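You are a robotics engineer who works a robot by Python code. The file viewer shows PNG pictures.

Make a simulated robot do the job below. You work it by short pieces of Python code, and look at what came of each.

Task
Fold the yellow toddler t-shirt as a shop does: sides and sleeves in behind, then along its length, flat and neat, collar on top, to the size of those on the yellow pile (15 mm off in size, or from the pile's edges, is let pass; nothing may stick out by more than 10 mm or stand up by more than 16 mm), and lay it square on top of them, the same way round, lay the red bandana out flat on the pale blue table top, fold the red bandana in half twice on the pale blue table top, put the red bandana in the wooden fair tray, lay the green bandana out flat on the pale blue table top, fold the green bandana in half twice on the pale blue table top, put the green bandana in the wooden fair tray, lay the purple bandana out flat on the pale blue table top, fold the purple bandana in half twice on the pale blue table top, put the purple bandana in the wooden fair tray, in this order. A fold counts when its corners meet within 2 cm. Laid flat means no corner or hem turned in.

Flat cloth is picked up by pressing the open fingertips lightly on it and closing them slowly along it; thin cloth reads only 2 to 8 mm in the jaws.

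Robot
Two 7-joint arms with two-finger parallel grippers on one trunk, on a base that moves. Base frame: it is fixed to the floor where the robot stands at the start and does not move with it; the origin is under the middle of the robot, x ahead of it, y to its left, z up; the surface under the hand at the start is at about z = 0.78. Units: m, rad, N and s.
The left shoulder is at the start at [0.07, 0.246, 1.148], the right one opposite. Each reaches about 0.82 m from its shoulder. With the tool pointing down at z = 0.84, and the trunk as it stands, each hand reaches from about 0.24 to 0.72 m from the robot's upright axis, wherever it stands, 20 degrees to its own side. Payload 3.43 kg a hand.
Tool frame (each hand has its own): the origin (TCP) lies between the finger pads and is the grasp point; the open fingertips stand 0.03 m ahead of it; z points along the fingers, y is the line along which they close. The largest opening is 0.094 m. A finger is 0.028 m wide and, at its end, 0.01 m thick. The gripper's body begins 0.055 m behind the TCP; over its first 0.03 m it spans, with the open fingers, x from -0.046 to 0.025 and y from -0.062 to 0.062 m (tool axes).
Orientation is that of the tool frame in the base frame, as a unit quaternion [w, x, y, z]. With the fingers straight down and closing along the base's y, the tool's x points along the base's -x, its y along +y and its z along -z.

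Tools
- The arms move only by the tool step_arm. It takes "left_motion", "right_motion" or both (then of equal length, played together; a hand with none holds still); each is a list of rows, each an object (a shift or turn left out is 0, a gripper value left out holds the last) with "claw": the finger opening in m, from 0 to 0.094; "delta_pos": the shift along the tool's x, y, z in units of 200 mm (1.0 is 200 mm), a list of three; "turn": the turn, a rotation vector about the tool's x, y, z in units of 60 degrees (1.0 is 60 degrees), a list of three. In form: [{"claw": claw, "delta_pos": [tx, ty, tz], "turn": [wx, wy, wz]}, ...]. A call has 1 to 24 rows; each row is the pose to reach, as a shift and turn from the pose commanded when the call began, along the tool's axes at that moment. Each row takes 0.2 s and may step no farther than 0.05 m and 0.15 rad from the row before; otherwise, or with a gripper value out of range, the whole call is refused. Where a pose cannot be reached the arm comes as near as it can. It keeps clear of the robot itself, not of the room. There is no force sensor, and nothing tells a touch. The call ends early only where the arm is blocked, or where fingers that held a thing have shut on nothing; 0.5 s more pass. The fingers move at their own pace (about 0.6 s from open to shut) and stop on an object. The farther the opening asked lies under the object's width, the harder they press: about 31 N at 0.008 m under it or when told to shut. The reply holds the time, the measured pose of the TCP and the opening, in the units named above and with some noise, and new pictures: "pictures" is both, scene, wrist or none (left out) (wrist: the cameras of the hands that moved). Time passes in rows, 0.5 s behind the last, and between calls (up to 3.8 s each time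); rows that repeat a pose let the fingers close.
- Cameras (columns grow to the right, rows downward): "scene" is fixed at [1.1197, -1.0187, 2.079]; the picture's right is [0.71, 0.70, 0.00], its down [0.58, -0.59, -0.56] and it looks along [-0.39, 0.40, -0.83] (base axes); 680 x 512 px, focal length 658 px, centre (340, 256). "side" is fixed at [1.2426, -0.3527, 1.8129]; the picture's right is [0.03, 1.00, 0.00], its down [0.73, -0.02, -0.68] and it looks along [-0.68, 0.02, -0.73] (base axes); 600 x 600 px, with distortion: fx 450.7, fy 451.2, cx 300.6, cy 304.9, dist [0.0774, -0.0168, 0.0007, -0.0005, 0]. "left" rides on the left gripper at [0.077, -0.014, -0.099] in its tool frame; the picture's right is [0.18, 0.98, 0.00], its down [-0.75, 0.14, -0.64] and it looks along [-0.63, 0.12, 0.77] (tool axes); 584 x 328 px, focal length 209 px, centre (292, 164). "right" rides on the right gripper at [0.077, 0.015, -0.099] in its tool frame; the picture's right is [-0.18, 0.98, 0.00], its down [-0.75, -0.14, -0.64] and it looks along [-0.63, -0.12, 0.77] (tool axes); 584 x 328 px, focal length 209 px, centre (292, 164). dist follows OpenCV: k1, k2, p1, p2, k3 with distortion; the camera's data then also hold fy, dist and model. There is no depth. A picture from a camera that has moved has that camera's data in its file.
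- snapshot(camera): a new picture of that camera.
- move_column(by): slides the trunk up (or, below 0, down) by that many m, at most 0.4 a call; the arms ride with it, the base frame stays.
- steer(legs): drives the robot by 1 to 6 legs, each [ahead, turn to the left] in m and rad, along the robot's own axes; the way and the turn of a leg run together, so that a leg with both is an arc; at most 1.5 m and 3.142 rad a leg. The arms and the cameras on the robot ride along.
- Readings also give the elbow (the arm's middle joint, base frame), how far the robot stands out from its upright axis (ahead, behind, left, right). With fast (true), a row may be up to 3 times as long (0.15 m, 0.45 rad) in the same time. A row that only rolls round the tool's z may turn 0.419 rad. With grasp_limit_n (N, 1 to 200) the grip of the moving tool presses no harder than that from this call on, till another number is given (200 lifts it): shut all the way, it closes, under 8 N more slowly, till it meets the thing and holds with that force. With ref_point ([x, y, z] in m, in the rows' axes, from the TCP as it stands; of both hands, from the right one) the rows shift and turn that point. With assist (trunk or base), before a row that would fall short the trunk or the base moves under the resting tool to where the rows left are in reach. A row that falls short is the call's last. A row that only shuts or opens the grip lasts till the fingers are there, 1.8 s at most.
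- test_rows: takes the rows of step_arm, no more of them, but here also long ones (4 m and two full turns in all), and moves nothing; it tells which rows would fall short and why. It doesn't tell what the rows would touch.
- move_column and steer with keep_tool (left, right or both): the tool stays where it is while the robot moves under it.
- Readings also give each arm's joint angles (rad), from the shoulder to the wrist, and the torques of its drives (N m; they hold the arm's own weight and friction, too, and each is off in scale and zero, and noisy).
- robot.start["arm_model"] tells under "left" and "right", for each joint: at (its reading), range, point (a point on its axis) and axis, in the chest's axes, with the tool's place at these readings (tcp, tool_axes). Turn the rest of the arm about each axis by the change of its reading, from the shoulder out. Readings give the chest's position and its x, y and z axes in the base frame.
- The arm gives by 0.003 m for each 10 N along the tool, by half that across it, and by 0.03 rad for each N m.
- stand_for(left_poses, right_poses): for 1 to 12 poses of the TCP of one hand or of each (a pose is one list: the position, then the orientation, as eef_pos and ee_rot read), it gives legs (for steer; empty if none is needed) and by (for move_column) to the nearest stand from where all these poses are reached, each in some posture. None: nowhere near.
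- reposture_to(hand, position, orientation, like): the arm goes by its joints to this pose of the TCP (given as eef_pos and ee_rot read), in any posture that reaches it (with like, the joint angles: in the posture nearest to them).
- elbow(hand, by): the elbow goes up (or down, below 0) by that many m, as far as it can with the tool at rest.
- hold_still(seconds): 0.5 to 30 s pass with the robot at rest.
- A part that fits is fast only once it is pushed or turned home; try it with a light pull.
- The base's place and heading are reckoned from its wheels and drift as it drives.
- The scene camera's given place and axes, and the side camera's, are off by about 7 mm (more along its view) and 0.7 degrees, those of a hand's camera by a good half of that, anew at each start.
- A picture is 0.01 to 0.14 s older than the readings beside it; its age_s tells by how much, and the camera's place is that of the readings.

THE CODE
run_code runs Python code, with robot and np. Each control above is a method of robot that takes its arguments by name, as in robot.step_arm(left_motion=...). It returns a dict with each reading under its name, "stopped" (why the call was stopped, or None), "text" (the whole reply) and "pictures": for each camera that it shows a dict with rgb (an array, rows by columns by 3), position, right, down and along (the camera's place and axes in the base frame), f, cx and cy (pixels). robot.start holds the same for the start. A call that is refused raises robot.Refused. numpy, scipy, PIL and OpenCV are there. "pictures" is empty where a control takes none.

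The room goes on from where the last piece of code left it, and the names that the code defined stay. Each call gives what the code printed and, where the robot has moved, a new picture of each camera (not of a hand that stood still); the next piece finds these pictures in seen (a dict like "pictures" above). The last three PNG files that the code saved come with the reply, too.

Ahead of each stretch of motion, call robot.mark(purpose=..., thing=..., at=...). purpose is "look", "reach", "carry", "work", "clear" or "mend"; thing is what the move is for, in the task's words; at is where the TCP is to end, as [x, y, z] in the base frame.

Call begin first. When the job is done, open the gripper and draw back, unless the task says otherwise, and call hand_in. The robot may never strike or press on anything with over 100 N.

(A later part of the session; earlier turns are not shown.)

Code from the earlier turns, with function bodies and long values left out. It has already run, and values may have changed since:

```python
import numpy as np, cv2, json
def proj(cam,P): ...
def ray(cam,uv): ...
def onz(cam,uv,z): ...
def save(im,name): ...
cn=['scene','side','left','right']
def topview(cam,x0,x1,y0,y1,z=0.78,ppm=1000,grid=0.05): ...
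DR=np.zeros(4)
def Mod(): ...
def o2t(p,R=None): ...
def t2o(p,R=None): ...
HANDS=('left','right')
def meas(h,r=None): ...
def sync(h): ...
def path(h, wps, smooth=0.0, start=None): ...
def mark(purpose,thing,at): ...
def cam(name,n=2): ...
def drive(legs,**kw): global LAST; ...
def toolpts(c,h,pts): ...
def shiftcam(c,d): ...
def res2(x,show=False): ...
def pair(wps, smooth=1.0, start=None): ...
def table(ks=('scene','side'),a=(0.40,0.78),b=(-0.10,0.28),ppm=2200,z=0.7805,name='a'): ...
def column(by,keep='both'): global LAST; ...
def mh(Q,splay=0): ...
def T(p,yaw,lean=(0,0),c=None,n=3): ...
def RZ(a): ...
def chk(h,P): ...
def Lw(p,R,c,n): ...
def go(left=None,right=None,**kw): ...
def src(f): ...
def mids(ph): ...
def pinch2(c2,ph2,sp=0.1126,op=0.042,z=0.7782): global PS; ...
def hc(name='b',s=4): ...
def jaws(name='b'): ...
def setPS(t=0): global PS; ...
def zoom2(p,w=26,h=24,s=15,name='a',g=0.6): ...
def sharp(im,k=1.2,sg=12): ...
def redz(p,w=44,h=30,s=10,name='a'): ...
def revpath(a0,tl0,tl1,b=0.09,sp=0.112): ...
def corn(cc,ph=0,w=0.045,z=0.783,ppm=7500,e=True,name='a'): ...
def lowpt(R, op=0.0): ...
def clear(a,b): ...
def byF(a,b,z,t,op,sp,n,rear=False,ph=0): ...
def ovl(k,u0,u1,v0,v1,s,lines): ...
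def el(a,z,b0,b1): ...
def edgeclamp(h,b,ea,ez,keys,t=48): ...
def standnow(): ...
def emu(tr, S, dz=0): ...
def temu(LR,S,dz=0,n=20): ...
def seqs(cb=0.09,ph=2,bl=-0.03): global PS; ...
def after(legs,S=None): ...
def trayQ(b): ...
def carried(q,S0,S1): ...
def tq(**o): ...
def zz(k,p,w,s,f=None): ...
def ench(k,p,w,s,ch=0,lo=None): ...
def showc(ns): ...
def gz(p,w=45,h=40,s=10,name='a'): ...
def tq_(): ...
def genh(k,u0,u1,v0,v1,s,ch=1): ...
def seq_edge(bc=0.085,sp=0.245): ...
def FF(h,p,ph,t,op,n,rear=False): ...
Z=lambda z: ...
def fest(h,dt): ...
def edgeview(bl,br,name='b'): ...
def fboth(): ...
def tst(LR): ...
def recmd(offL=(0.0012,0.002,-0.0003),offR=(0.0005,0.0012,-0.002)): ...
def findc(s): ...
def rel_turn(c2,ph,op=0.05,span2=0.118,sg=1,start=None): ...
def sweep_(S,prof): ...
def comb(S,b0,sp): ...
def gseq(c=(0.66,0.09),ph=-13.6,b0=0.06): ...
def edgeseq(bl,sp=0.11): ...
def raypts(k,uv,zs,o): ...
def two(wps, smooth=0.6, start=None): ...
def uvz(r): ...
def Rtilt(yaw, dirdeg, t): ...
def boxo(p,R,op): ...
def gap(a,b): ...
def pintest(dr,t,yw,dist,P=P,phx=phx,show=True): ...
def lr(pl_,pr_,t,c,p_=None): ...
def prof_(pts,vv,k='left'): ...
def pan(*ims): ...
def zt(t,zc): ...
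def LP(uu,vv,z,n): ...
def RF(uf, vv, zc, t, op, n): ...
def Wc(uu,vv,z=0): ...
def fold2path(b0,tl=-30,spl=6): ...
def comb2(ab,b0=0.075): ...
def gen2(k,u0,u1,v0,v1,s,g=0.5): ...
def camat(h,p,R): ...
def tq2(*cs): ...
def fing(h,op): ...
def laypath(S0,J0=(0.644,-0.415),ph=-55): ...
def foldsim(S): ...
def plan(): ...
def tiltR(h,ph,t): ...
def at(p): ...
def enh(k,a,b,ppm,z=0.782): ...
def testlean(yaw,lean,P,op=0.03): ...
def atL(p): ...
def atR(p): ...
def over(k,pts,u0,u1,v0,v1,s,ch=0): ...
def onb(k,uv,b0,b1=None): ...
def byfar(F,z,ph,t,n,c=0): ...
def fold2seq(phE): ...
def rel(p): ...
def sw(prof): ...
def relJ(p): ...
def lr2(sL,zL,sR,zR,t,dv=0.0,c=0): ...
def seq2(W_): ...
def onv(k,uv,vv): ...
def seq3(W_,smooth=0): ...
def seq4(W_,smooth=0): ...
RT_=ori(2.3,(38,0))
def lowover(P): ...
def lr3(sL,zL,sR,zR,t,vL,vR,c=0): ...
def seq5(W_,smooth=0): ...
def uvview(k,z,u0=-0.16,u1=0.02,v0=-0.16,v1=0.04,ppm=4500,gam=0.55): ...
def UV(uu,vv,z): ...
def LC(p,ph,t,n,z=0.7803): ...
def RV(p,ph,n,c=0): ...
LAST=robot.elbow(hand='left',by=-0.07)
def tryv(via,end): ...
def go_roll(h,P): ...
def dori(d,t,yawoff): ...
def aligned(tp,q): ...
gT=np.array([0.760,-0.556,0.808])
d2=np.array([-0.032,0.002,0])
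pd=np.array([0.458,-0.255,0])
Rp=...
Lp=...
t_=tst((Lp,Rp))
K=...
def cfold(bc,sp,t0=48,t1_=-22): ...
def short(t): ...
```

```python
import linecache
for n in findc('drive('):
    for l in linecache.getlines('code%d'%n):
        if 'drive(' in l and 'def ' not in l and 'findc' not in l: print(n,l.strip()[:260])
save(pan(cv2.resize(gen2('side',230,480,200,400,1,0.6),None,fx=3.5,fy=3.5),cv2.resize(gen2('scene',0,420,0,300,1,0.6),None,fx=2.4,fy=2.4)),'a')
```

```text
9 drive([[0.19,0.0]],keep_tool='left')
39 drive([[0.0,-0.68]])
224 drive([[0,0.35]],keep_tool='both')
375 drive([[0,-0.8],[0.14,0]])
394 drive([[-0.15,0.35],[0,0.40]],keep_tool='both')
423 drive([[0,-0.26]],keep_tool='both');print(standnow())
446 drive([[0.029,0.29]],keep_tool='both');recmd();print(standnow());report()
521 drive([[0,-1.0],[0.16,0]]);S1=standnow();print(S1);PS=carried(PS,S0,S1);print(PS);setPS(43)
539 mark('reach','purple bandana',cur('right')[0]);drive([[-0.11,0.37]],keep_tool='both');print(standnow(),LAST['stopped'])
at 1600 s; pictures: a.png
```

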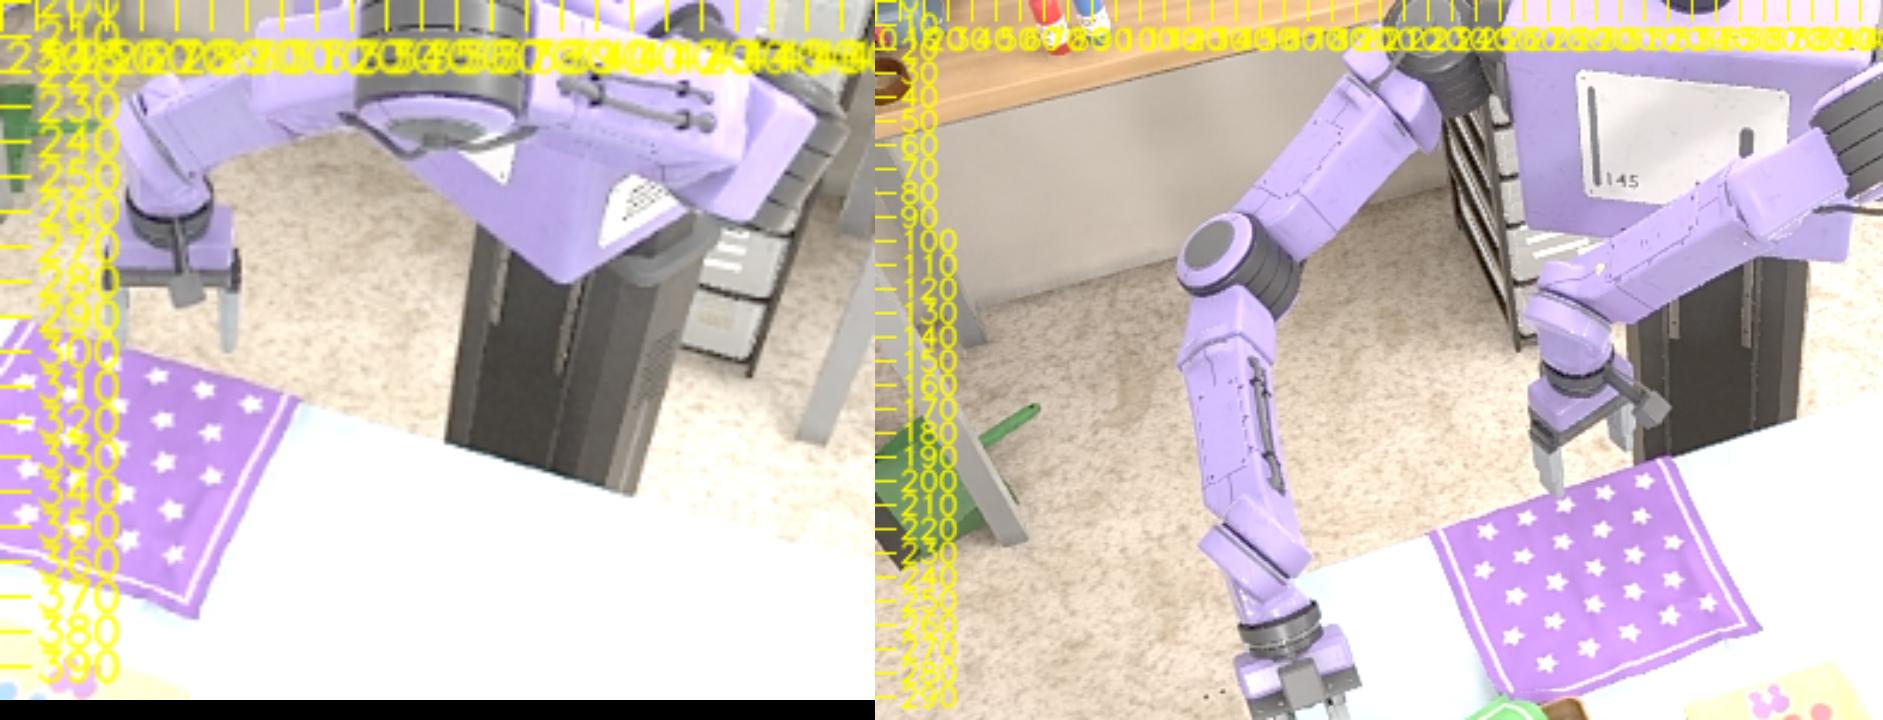

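```python
def camfrom(h,p,R):
    pm,Rm=meas(h);c=K[h];M=R@Rm.T
    d=dict(c);d['position']=p+M@(c['position']-pm)
    for k in('right','down','along'):d[k]=M@c[k]
    return d
w=T((0.432,-0.148,0.800),0,(-10,-30));c1=camfrom('right',w[0],w[1])
w=T((0.438,-0.112,0.835),0,(-6,-24));c2=camfrom('right',w[0],w[1])
w=T((0.60,-0.335,1.037),75,(10,-25));c3=camfrom('left',w[0],w[1])
S=standnow();Mh=RZ(-S[2])
def loc(p): return np.round((Mh@(p-np.array([S[0],S[1],0])))[:2],3)
for z in(0.08,0.15,0.22):
    print(z,[loc(onz(c1,np.array(q,float),z)) for q in[(385,15),(450,57),(584,27)]],[loc(onz(c3,np.array(q,float),z)) for q in[(432,130),(463,135),(479,155),(478,172)]])
for z in(0.0,):print('far leg',onz(K['scene'],np.array((237,483.)),z),onz(K['scene'],np.array((427,452.)),z))
def tocam(p):return np.round(proj(K['left'],np.array(p)))
print([tocam((0.44,-0.56,z)) for z in(0,0.3,0.6,0.75)])
save(cv2.resize(gen2('left',0,584,0,328,1,0.55),None,fx=3,fy=3),'a')
for S_ in [(0.11,-0.22,0),(0.11,-0.25,0),(0.11,-0.22,-18),(0.11,-0.25,-18),(0.13,-0.25,-18),(0.14,-0.23,-22)]:
    a_=temu(cfold(-0.25,0.228),S_,0.1);b_=temu(cfold(-0.45,0.106),S_,0.1)
    print(S_,'|',short(a_),'|',short(b_))
```

```text
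0.08 [array([ 0.243, -0.13 ]), array([0.258, 0.104]), array([0.098, 0.288])] [array([ 0.063, -0.246]), array([-0.062, -0.293]), array([-0.178, -0.255]), array([-0.229, -0.19 ])]
0.15 [array([ 0.239, -0.116]), array([0.253, 0.098]), array([0.106, 0.267])] [array([ 0.091, -0.237]), array([-0.026, -0.282]), array([-0.135, -0.246]), array([-0.183, -0.184])]
0.22 [array([ 0.235, -0.102]), array([0.247, 0.092]), array([0.114, 0.245])] [array([ 0.119, -0.229]), array([ 0.01, -0.27]), array([-0.092, -0.236]), array([-0.136, -0.179])]
far leg [ 0.78049442 -0.59078962  0.        ] [ 9.12866710e-01 -4.70231744e-04  0.00000000e+00]
[array([356.,  65.]), array([379.,  90.]), array([425., 141.]), array([473., 192.])]
(0.11, -0.22, 0) | OK | left: row 2, 3, 4, 8, 9, 10 (row 2: the arm would meet the robot's body; sh
(0.11, -0.25, 0) | OK | left: row 8, 9, 10 (row 8: the arm would meet the robot's body; short by 0.
(0.11, -0.22, -18) | left: row 5, 6 (row 5: joint 4 at its end ; short by 0.022 m and 0.087 rad; | left: row 9, 10 (row 9: the arm is stretched; short by 0.016 m and 0.035 ra
(0.11, -0.25, -18) | left: row 5, 6, 7 (row 5: joint 4 at its end ; short by 0.044 m and 0.157 r | right: row 7, 8, 9, 10 (row 7: the arm would meet the robot's body; short b
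(0.13, -0.25, -18) | left: row 1, 5, 6, 7, 8 (row 1: joint 4 at its end ; short by 0.074 m and 0 | right: row 7, 8, 9, 10 (row 7: the arm would meet the robot's body; short b
(0.14, -0.23, -22) | left: row 1, 2, 3, 4, 5, 6, 7 (row 1: the arm would meet the robot's body;  | right: row 2, 3, 4, 9, 10 (row 2: joint 5 at its end ; short by 0.026 m and
at 1600 s; pictures: scene, side, a.png
```

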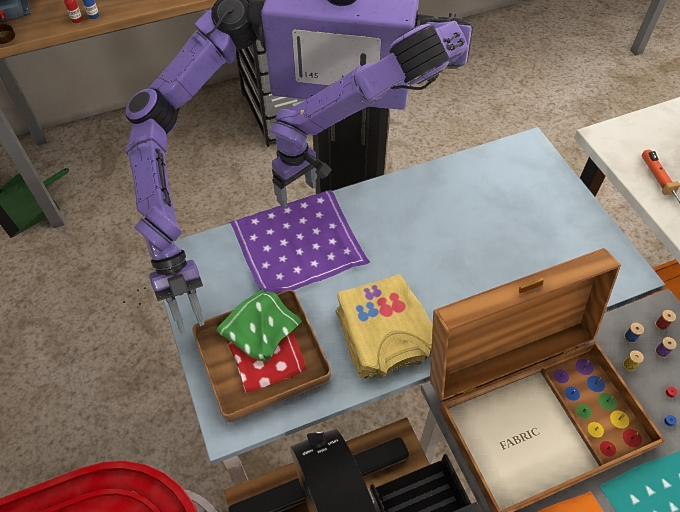

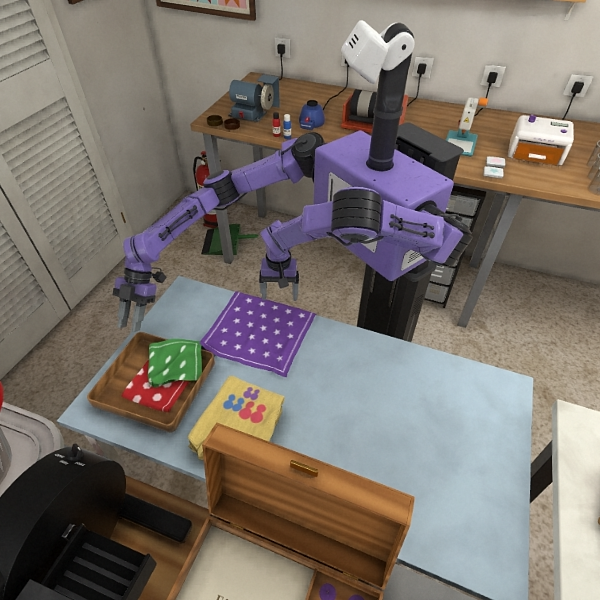

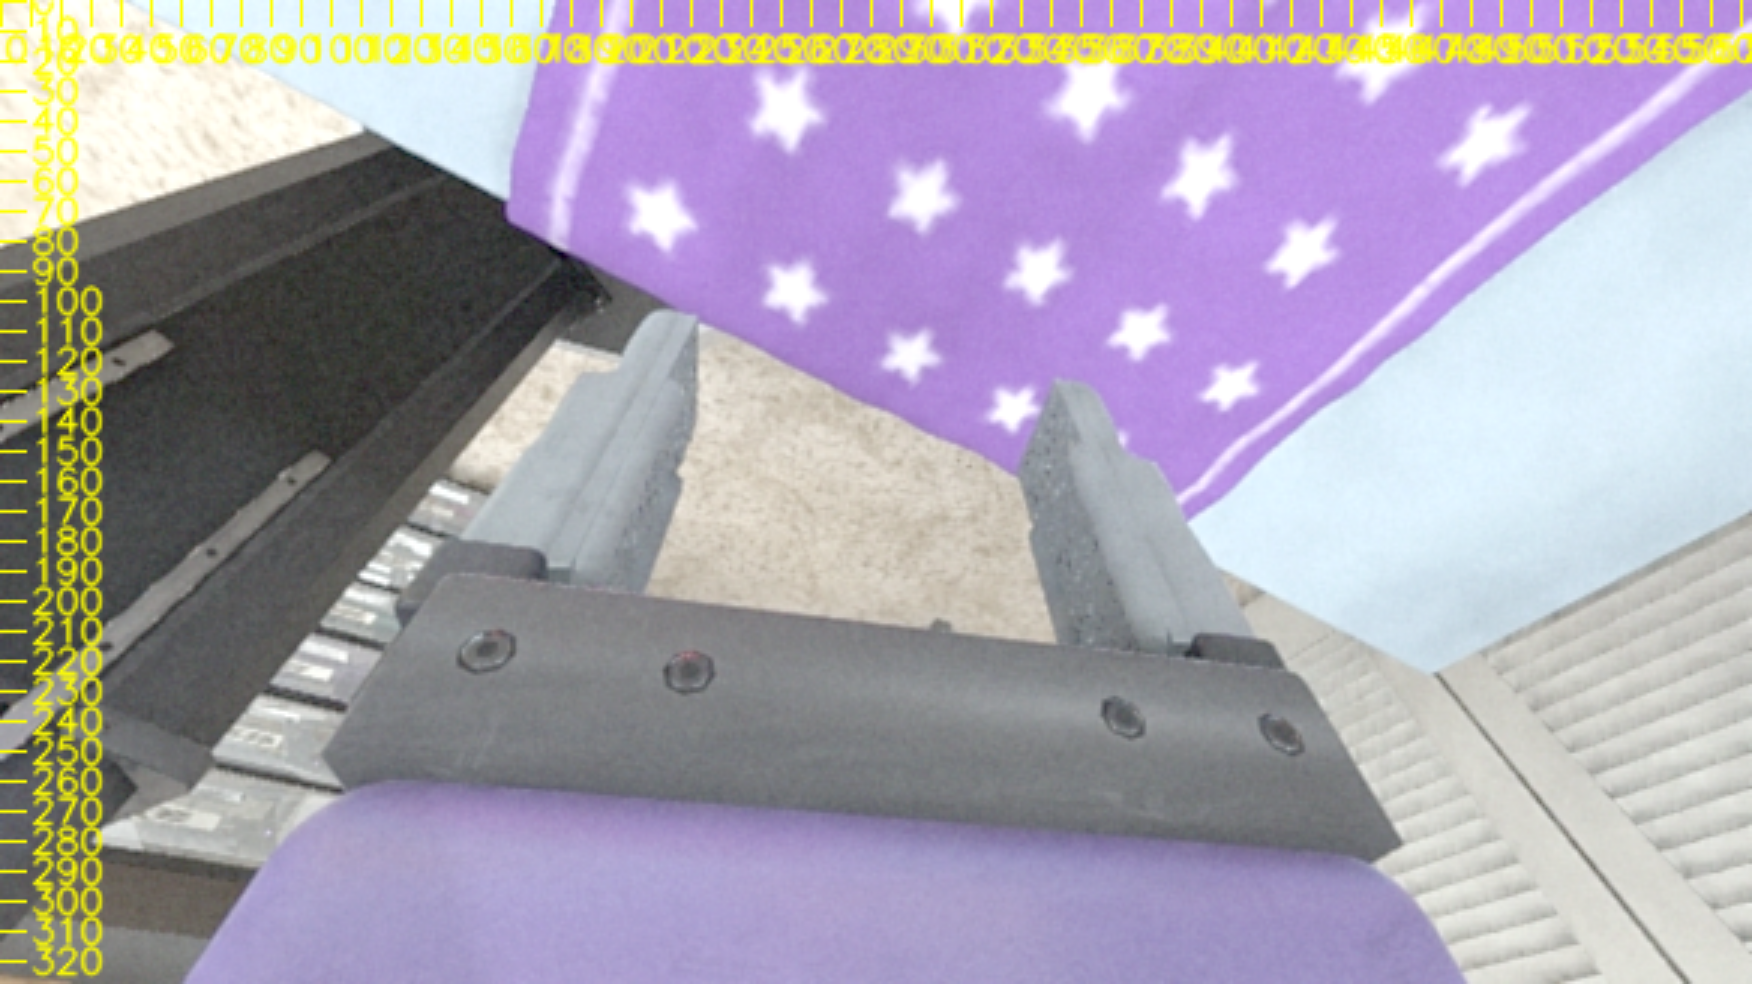

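```python
print(onz(c1,np.array((308,62.)),0.0),onz(c2,np.array((283,50.)),0.0))
print(src(Mod),src(o2t),src(t2o));print(ODO if 'ODO' in globals() else None)
ns=findc('ODO');print(ns)
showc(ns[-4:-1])
```

```text
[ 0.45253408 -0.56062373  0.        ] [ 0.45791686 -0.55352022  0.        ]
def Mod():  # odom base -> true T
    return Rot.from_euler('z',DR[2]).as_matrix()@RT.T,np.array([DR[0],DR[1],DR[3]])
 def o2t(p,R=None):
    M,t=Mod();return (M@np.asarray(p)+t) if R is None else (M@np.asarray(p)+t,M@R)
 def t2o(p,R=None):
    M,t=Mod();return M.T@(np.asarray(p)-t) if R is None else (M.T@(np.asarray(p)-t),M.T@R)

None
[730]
at 1600 s; pictures: none, as the robot has not moved
```

```python
print(DR);ns=sorted(set(findc('DR[:')+findc('DR=')+findc('DR+=')+findc('DR[0]+')+findc('DR[0]=')));print(ns)
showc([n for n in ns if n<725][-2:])
print(src(toolpts),src(shiftcam),src(res2),src(hc))
```

```text
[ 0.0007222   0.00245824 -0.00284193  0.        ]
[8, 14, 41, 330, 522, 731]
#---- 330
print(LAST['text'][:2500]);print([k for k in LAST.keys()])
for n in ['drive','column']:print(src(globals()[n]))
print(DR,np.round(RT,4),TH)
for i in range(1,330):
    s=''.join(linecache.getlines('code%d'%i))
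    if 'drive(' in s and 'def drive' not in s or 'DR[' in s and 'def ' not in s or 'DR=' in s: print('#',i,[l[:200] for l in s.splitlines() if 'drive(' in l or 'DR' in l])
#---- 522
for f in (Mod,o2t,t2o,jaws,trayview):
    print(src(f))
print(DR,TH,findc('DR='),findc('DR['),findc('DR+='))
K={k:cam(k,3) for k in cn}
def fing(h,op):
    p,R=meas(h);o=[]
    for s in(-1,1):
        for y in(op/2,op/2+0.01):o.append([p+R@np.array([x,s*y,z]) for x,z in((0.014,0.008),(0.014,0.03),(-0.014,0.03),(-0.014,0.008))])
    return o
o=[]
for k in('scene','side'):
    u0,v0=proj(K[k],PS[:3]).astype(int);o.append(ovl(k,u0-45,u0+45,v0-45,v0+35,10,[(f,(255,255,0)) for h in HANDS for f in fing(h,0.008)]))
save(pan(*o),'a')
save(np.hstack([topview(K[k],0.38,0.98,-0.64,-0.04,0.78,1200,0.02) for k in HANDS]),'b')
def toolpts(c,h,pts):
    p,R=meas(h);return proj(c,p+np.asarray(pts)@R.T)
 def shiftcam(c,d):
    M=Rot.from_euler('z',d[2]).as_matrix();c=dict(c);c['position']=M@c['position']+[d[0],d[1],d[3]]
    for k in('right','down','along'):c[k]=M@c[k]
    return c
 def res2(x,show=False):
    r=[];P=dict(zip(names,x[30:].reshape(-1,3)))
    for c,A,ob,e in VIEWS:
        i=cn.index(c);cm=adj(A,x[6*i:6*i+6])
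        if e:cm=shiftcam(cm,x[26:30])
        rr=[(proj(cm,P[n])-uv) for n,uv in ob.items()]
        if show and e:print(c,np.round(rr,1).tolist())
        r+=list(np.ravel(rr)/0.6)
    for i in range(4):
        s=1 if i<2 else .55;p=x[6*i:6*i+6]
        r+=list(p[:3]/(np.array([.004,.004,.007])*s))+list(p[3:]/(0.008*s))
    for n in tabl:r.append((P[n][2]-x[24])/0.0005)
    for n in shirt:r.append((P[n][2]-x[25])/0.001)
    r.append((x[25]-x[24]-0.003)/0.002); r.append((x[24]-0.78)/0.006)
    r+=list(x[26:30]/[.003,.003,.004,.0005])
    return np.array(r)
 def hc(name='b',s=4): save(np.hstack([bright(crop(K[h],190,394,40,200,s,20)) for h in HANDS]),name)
at 1600 s; pictures: none, as the robot has not moved
```

```python
from scipy import ndimage as ndi
def stars(k,a=(0.41,0.64),b=(-0.37,-0.13),z=0.782,ppm=2000):
    im=topview(K[k],*a,*b,z,ppm,0).astype(float);g=im[...,1];pur=(im[...,2]>g*1.35)&(im[...,0]>g*1.1)
    lo_=np.median(g[pur]);m=(g>lo_*1.9)
    lab,n=ndi.label(m);o=[]
    for i in range(1,n+1):
        mm=lab==i;A=mm.sum()/ppm**2*1e6
        if 40<A<260:
            ring=ndi.binary_dilation(mm,iterations=6)&~ndi.binary_dilation(mm,iterations=4)
            r,c=np.nonzero(mm)
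            if pur[ring].mean()>0.85 and np.ptp(r)<0.028*ppm and np.ptp(c)<0.028*ppm:o.append((a[1]-(r.mean()+.5)/ppm,b[1]-(c.mean()+.5)/ppm))
    return np.array(o)
def match(A,B,tol=0.018):
    d=np.linalg.norm(A[:,None]-B[None],axis=-1);j=d.argmin(1);m=d.min(1)<tol;return A[m],B[j[m]]
ST={k:stars(k) for k in('scene','side','left')};print({k:len(v) for k,v in ST.items()})
for k in('side','left'):
    A,B=match(ST[k],ST['scene']);print(k,len(A),np.round((A-B).mean(0)*1e3,1),np.round((A-B).std(0)*1e3,1))
SG=(0.115,-0.31,0)
mark('reach','purple bandana',(0.40,-0.25,0.80))
column(0.10,keep=None)
for h in HANDS: sync(h)
L0,R0=mh([[0.44,-0.25,0.925,0,0.228,14,0.06]],0.5);L0=emu(L0,SG);R0=emu(R0,SG)
L=path('left',[(*L0[0],14)],0);R=path('right',[(*R0[0],14)],0)
print(tst((L,R)),chk('left',L),chk('right',R),min(gap(a,b) for a,b in zip(L,R)),standnow())
```

```text
{'scene': 26, 'side': 26, 'left': 14}
side 26 [0.2 0.7] [0.2 0.8]
left 14 [-2.3 -2.2] [0.5 0.3]
[0.1791, -0.0741, 1.2363] None
left hand would fall short: row 13, 14 (row 13: joint 4 at its end (1 is at the shoulder); short by 0.018 m and 0.052 rad; the last pose is in reach with the trunk moved by -0.25 m; with assist the robot looks for a place from which the rows are in reach) [0.017 0.051] [0.03 0.08] 0.097 [ 1.94539753e-01  3.99957819e-03 -3.13495772e+01  1.23630000e+00]
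at 1602 s; pictures: scene, right, left, side
```

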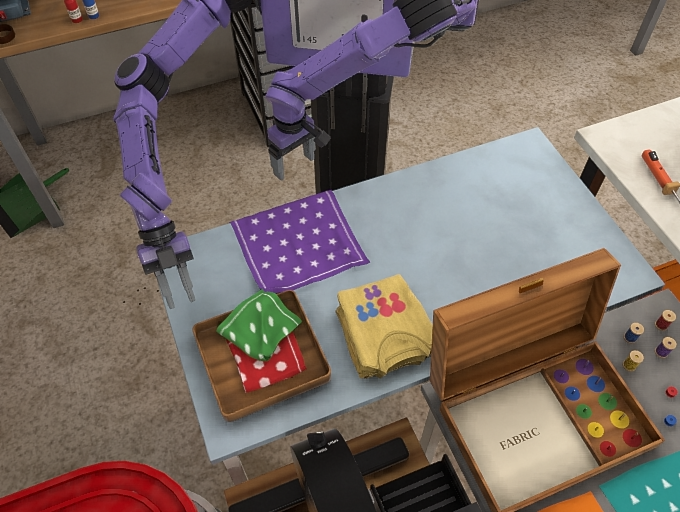

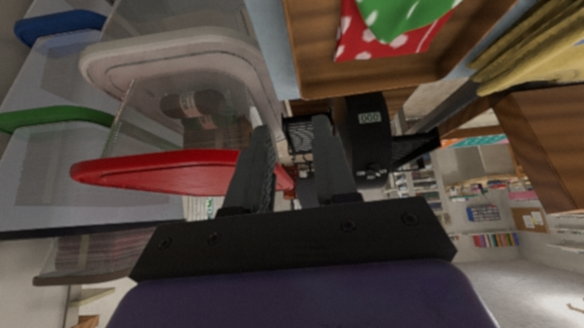

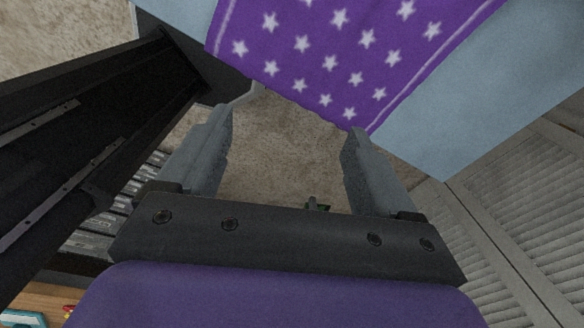

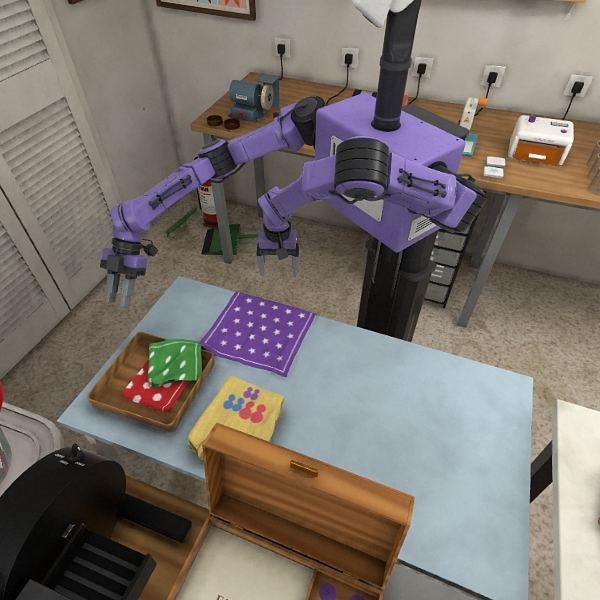

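```python
L0,R0=mh([[0.485,-0.25,0.90,0,0.228,10,0.06]],0.5);L0=emu(L0,SG);R0=emu(R0,SG)
L=path('left',[(*L0[0],12)],0);R=path('right',[(*R0[0],12)],0)
t_=tst((L,R));print(t_,chk('left',L),chk('right',R),min(gap(a,b) for a,b in zip(L,R)))
if t_.startswith('every'):
    go(L,R);print(LAST['stands out'])
    S=standnow();d=np.array(SG[:2])-S[:2];hd=np.arctan2(d[1],d[0])
    legs=[[0,float(hd-np.radians(S[2]))],[float(np.linalg.norm(d)),0],[0,float(-hd)]];print(legs)
    drive(legs);print(standnow(),LAST['stopped'])
    K={k:cam(k,3) for k in cn}
    for k in('left','right'):
        A,B=match(stars(k),ST['scene']);print(k,len(A),np.round((A-B).mean(0)*1e3,1),np.round((A-B).std(0)*1e3,1))
    table(ks=('left','right'),a=(0.34,0.74),b=(-0.58,-0.08),ppm=1900,z=0.782)
```

```text
every row is in reach [0.021 0.058] [0.032 0.094] 0.096
left at [ 0.5968 -0.0368  0.9304] off mm [0.1 0.2 0.9] rot [-0.003  0.001 -0.003] grip 0.0606 q [ 2.42  0.13  0.28  2.36 -1.75 -0.35  0.45]
right at [ 0.4777 -0.2318  0.9312] off mm [-0.1  0.3  1.7] rot [ 0.001 -0.002  0.   ] grip 0.06 q [ 1.07  0.62  1.64  2.18 -1.58 -1.95  0.59]
[0.41, 0.27, 0.34, 0.45]
[[0, -1.2709311571498794], [0.3240959762852234, 0], [0, 1.8180844986050557]]
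[-0.0197, -0.3322, -0.405] [0.41, 0.27, 0.34, 0.45]
left at [ 0.4799 -0.1379  0.9299] off mm [0.2 0.2 0.4] rot [-0.002  0.002 -0.001] grip 0.0606 q [ 2.42  0.13  0.28  2.35 -1.75 -0.35  0.44]
right at [ 0.4773 -0.3664  0.9308] off mm [-0.7  0.3  1.3] rot [ 0.001  0.    -0.001] grip 0.06 q [ 1.07  0.62  1.63  2.17 -1.57 -1.94  0.59]
[ 0.1133254  -0.30963248 -0.42056977  1.2373    ] None
left 17 [-3.6  2.1] [1.9 1.3]
right 16 [-8.7  1.1] [1.8 1. ]
at 1615 s; pictures: scene, right, left, side, a.png
```

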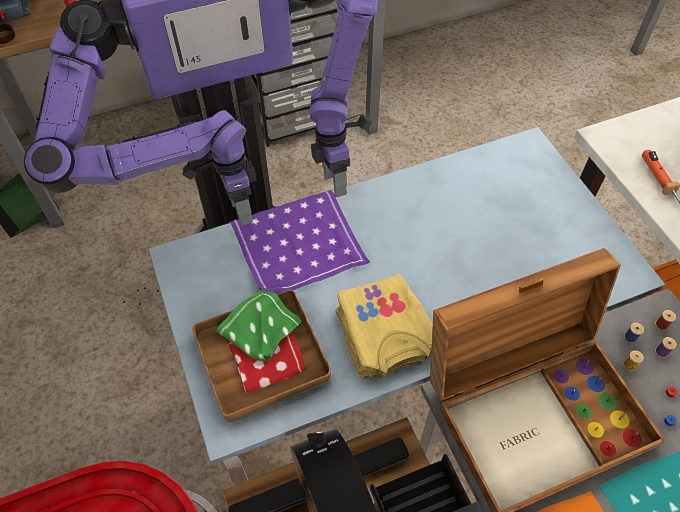

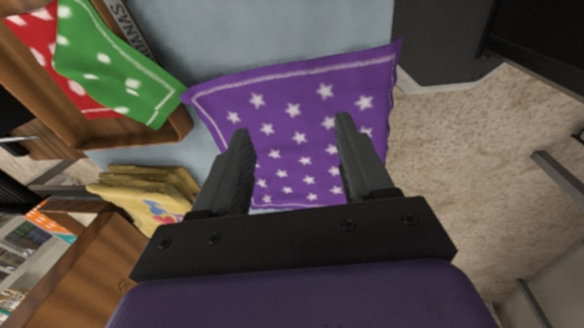

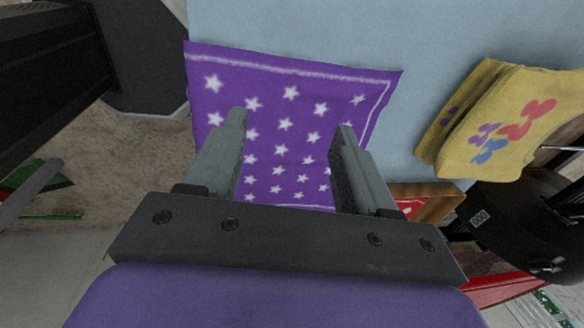

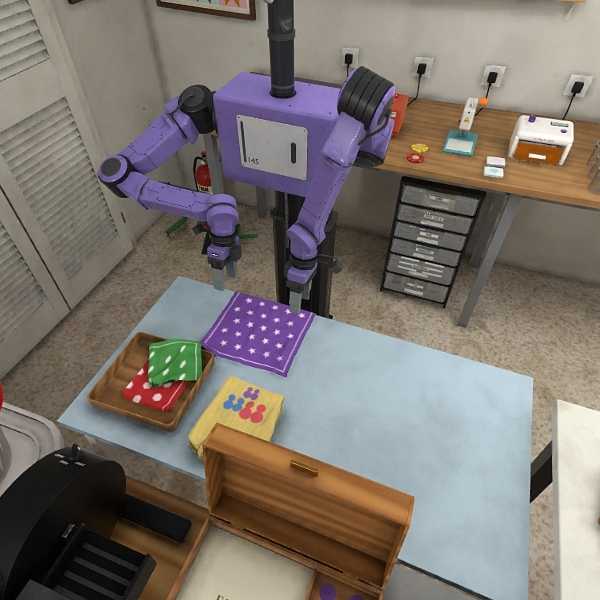

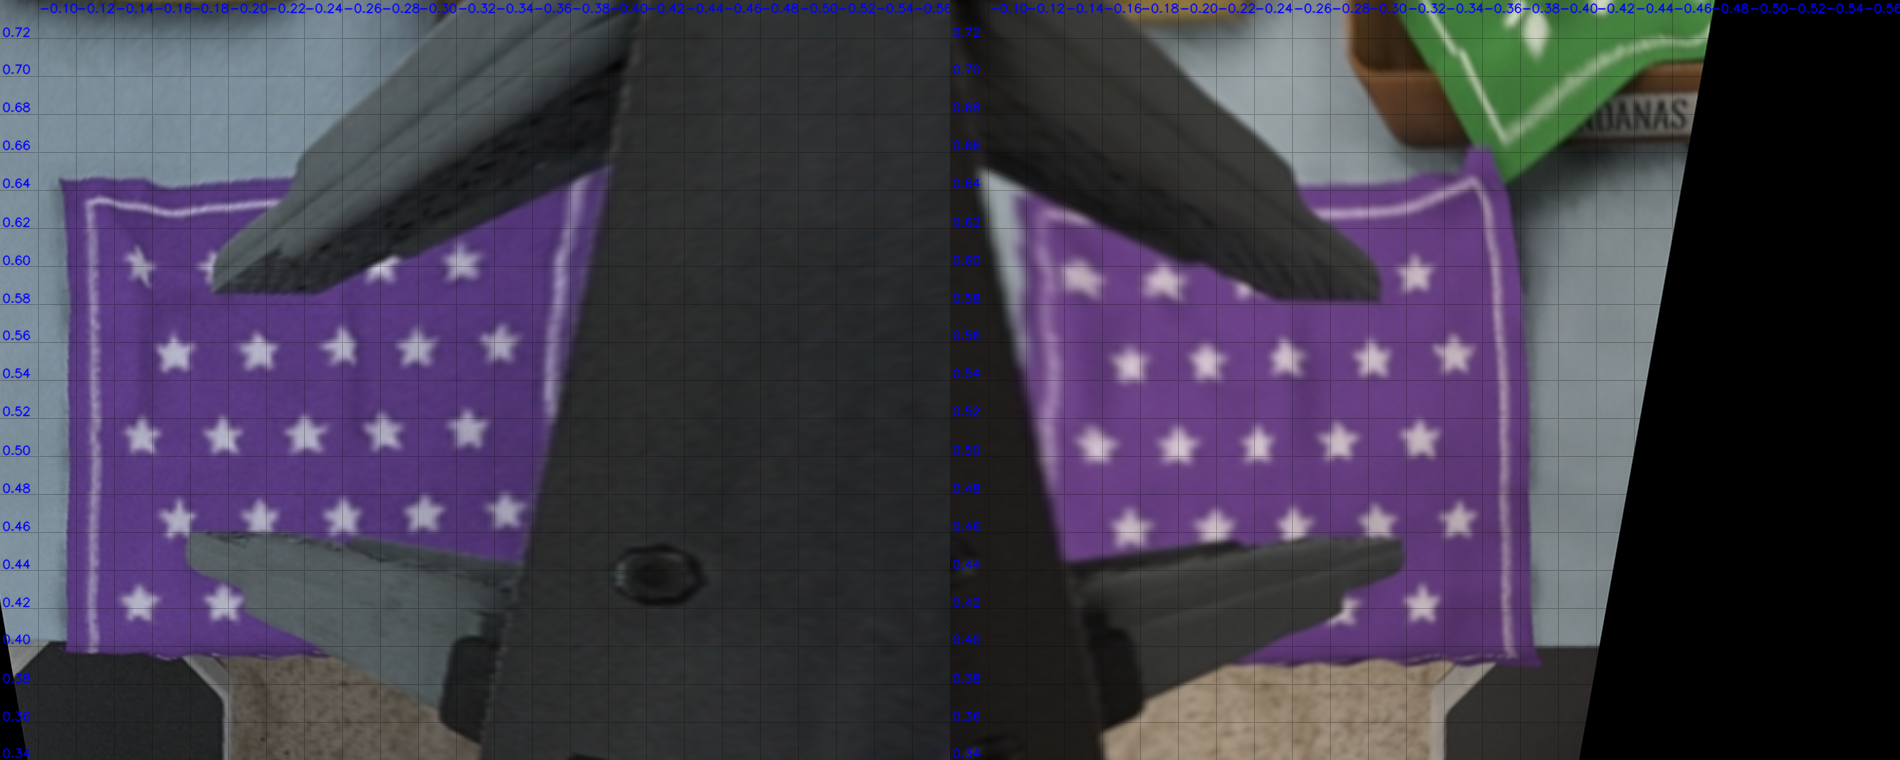

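```python
def rigid(A,B):
    ca,cb=A.mean(0),B.mean(0);H=(A-ca).T@(B-cb);th=np.arctan2(H[0,1]-H[1,0],H[0,0]+H[1,1]);return th,ca,cb
def unbias(k,px=2.3):
    c=dict(K[k]);c['cx']=c['cx']+px;return c
K0=dict(K)
for k in HANDS:K[k]=unbias(k)
AA=[];BB=[]
for k in HANDS:
    A,B=match(stars(k),ST['scene']);th,ca,cb=rigid(A,B);print(k,np.degrees(th),np.round((cb-ca)*1e3,1));AA.append(A);BB.append(B)
A,B=match(ST['left'],ST['scene']);print('before',np.degrees(rigid(A,B)[0]))
A=np.vstack(AA);B=np.vstack(BB);th,ca,cb=rigid(A,B);print(np.degrees(th),ca,cb)
# table edge direction in the hand cameras
K=K0
for k,pts in(('right',[(393,2),(392,20),(391,38)]),('left',[(186.5,2),(188,20),(189.5,38)])):
    print(k,[np.round(onz(unbias(k),np.array(p,float),0.78),4)[:2] for p in pts])
print([np.round(onz(K['scene'],np.array(p,float),0.78),4)[:2] for p in[(150,249),(540,128)]],[np.round(onz(K['side'],np.array(p,float),0.78),4)[:2] for p in[(178,275.5),(533,377)]])
```

```text
left 0.7576899473198853 [ 7.1 -2. ]
right 0.6630023435949809 [ 5. -1.]
before 0.21080970974383176
0.7174917636357747 [ 0.52246673 -0.24954036] [ 0.52853668 -0.25104605]
right [array([ 0.4022, -0.4207]), array([ 0.4017, -0.4071]), array([ 0.4011, -0.3923])]
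left [array([ 0.4016, -0.0854]), array([ 0.4011, -0.0987]), array([ 0.4005, -0.1133])]
[array([ 0.4124, -0.5921]), array([0.4112, 0.5002])] [array([ 0.4105, -0.5964]), array([0.4027, 0.4978])]
at 1615 s; pictures: none, as the robot has not moved
```

```python
th_=np.radians(0.55);R2_=np.array([[np.cos(th_),-np.sin(th_)],[np.sin(th_),np.cos(th_)]])
DR[:2]=R2_@(DR[:2]-ca)+cb;DR[2]+=th_
def KK(n=3):
    global K
    K={k:cam(k,n) for k in cn}
    for k in HANDS:K[k]=unbias(k,1.8)
TC=48
def ec(h,b,ea,x,z,op,n,t=None,ez=0.7805):
    t=t or TC;R_=tiltR(h,0,t);yf=np.array([np.cos(np.radians(t)),0,np.sin(np.radians(t))]);return Lw(np.array([ea+x,b,ez+z])+yf*op/2,R_,op,n)
bL,bR,eL,eR=-0.134,-0.371,0.406,0.409
L=path('left',[ec('left',bL,eL,-0.012,0.05,0.075,4,30),ec('left',bL,eL,-0.028,0.0,0.084,3,44),ec('left',bL,eL,-0.028,-0.038,0.084,3)],0.6)
R=path('right',[ec('right',bR,eR,-0.012,0.05,0.075,4,30),ec('right',bR,eR,-0.028,0.0,0.084,3,44),ec('right',bR,eR,-0.028,-0.038,0.084,3)],0.6)
t_=tst((L,R));print(t_,chk('left',L),chk('right',R))
if t_.startswith('every'):
    mark('reach','purple bandana',R[-1][0]);go(L,R);KK()
    o=[]
    for k,b0,b1,ea in(('left',-0.2,-0.08,eL),('right',-0.43,-0.31,eR)):
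        o.append(ovl(k,210,380,20,190,5,[([(ea,b,0.78) for b in np.linspace(b0,b1,10)],(255,255,0)),([(ea,b,0.755) for b in np.linspace(b0,b1,10)],(0,255,0))]))
    save(pan(*o),'a')
```

```text
left hand would fall short: row 3, 4, 5 (row 3: joint 4 at its end (1 is at the shoulder); short by 0.012 m and 0.052 rad; another posture of the arm reaches the last pose; with assist the robot looks for a place from which the rows are in reach) [0.023 0.087] [0.022 0.087]
at 1615 s; pictures: scene, side
```

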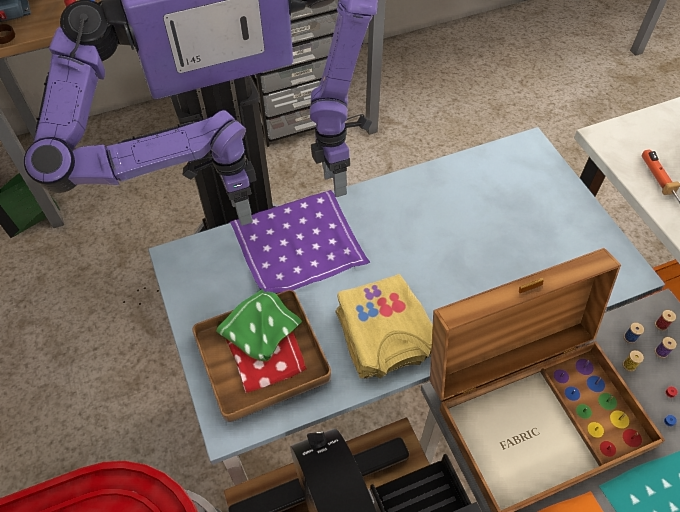

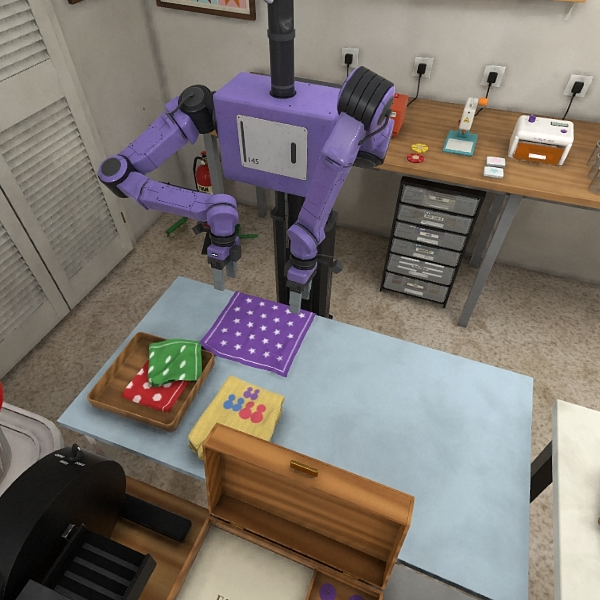

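```python
def app(h,b,ea): return path(h,[Lw((0.445,b,0.835),tiltR(h,0,14),0.078,4),ec(h,b,ea,-0.032,-0.002,0.084,3,33),ec(h,b,ea,-0.028,-0.038,0.084,3)],0.6)
L=app('left',bL,eL);R=app('right',bR,eR)
t_=tst((L,R));print(t_,chk('left',L),chk('right',R))
def edgepics(bs=((-0.2,-0.08),(-0.43,-0.31)),es=None):
    es=es or (eL,eR);o=[]
    for k,(b0,b1),ea in zip(HANDS,bs,es):
        im=np.ascontiguousarray(gen2(k,210,380,20,190,5,0.6))
        for z,col in((0.78,(255,255,0)),(0.755,(0,255,0))):
            q=(proj(K[k],np.array([(ea,b,z) for b in np.linspace(b0,b1,10)]))-[210,20])*5;cv2.polylines(im,[q.astype(np.int32)],False,col,1,cv2.LINE_AA)
        o.append(im)
    save(pan(*o),'a')
if t_.startswith('every'):
    mark('reach','purple bandana',R[-1][0]);go(L,R);KK();edgepics()
```

```text
every row is in reach [0.02  0.111] [0.02  0.111]
left at [ 0.3837 -0.1344  0.7949] off mm [-0.2 -0.4  1.1] rot [-0.001  0.006 -0.   ] grip 0.0824 q [ 1.29  0.38  0.37  2.25 -2.6  -2.06  1.74]
right at [ 0.3858 -0.3704  0.7957] off mm [-1.   0.6  1.9] rot [ 0.001  0.004 -0.004] grip 0.085 q [ 0.77  0.44  1.01  2.07 -2.7  -2.12  1.22]
at 1617 s; pictures: scene, right, left, side, a.png
```

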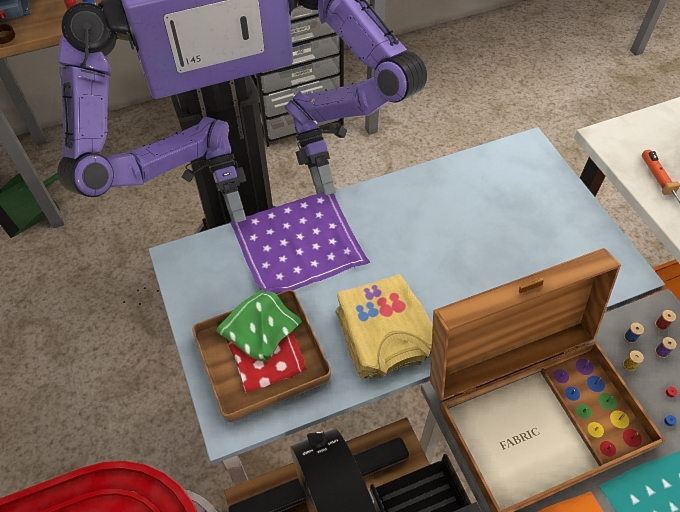

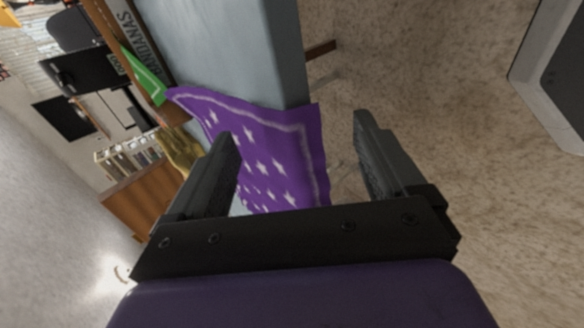

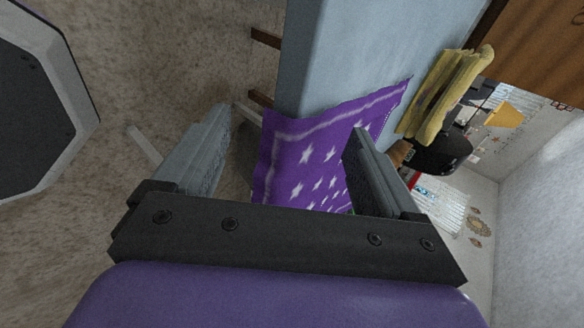

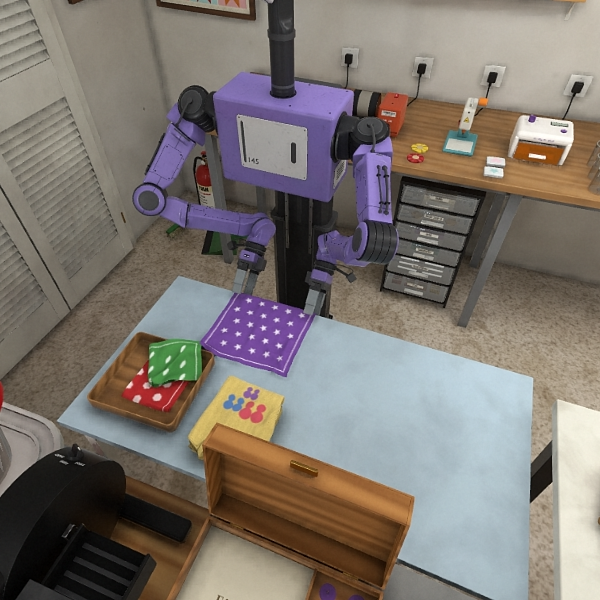

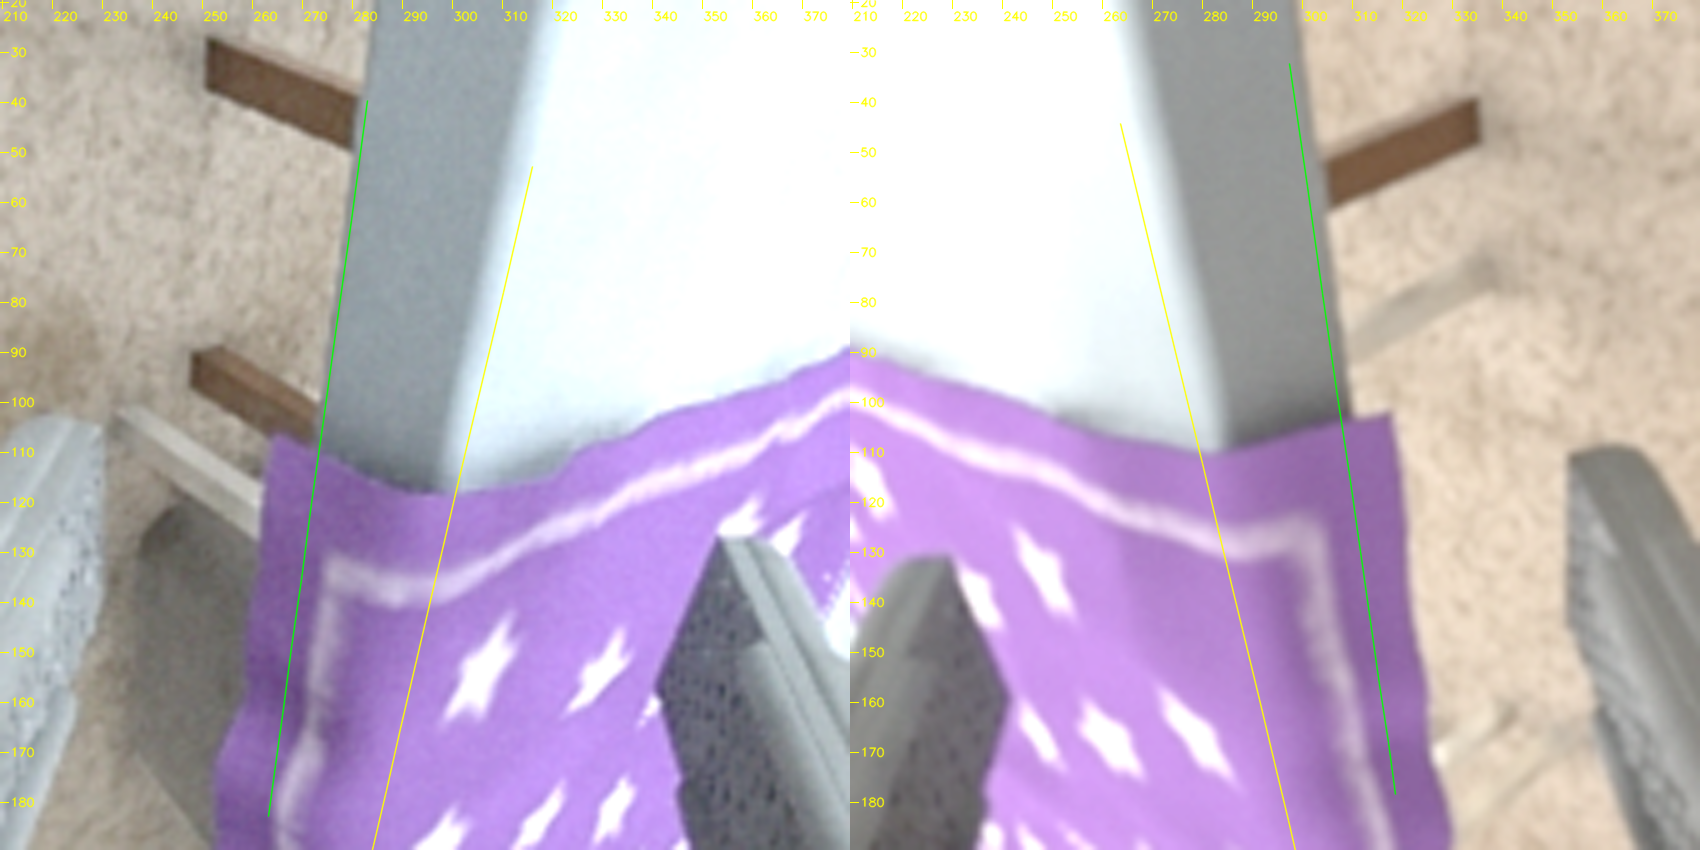

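```python
for k,e,c in(('left',(302,118),(264.5,106.5)),('right',(281,110.3),(318,102.5))):
    pe=onz(K[k],np.array(e,float),0.7815);r=ray(K[k],np.array(c,float));P0=K[k]['position'];pc_=P0+r*(pe[1]-P0[1])/r[1];print(k,np.round(pe,4),np.round(pc_,4))
print('Pb',tq(left=(410,77),scene=(369,262.3),side=(287,376.5)))
save(pan(gen2('right',150,230,60,130,10,0.6),gen2('side',190,225,325,360,20,0.6),gen2('scene',250,280,278,305,24,0.6)),'a')
```

```text
left [ 0.4045 -0.1176  0.7815] [ 0.3931 -0.1176  0.7584]
right [ 0.4055 -0.3932  0.7815] [ 0.3913 -0.3932  0.7625]
Pb (array([ 0.6443, -0.1151,  0.7786]), [1.6, 0.7, 1.5])
at 1617 s; pictures: none, as the robot has not moved
```

```python
save(pan(gen2('right',150,230,60,130,8,0.6),gen2('side',190,225,325,360,16,0.6),gen2('scene',250,280,278,305,20,0.6)),'b')
print(tq(right=(166,92),side=(201,341),scene=(262.5,291)))
```

```text
(array([ 0.6392, -0.3775,  0.8032]), [0.6, 2.0, 2.3])
at 1617 s; pictures: b.png
```

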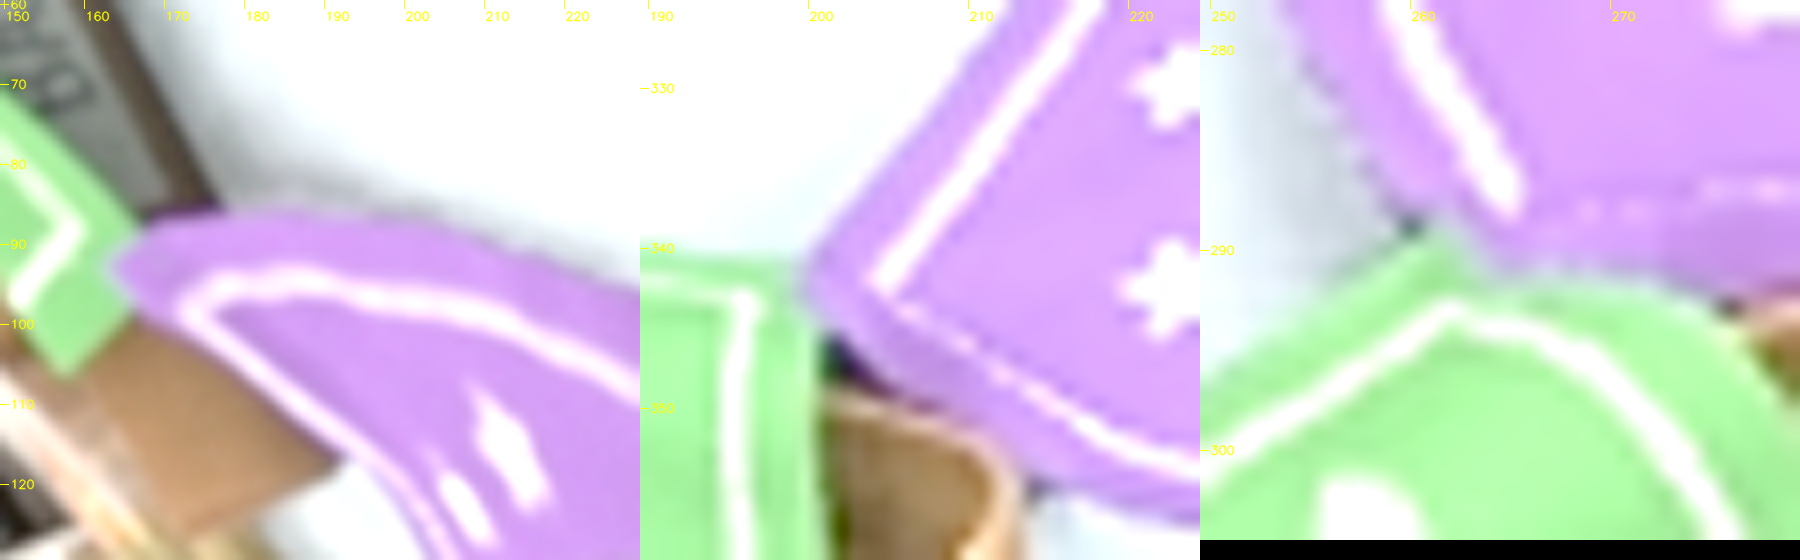

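```python
bL,bR,eL,eR=-0.1345,-0.374,0.4055,0.407
keys=[(-0.007,-0.034,0.074,3),(-0.0065,-0.014,0.042,3),(-0.004,-0.001,0.02,3),(-0.0028,0.002,0.0,3),(-0.0028,0.002,0.0,2)]
L=path('left',[ec('left',bL,eL,*k) for k in keys],0);R=path('right',[ec('right',bR,eR,*k) for k in keys],0)
mark('reach','purple bandana',R[-1][0]);go(L,R);KK();edgepics()
```

```text
left at [ 0.3803 -0.1344  0.803 ] off mm [-0.2  0.1  0.4] rot [-0.004  0.003  0.   ] grip 0.0084 q [ 1.3   0.4   0.37  2.28 -2.6  -2.09  1.74]
right at [ 0.3815 -0.3738  0.8038] off mm [-0.4  0.2  1.2] rot [ 0.004  0.001 -0.002] grip 0.0061 q [ 0.9   0.38  0.89  2.11 -2.55 -2.2   1.38]
at 1620 s; pictures: scene, right, left, side, a.png
```

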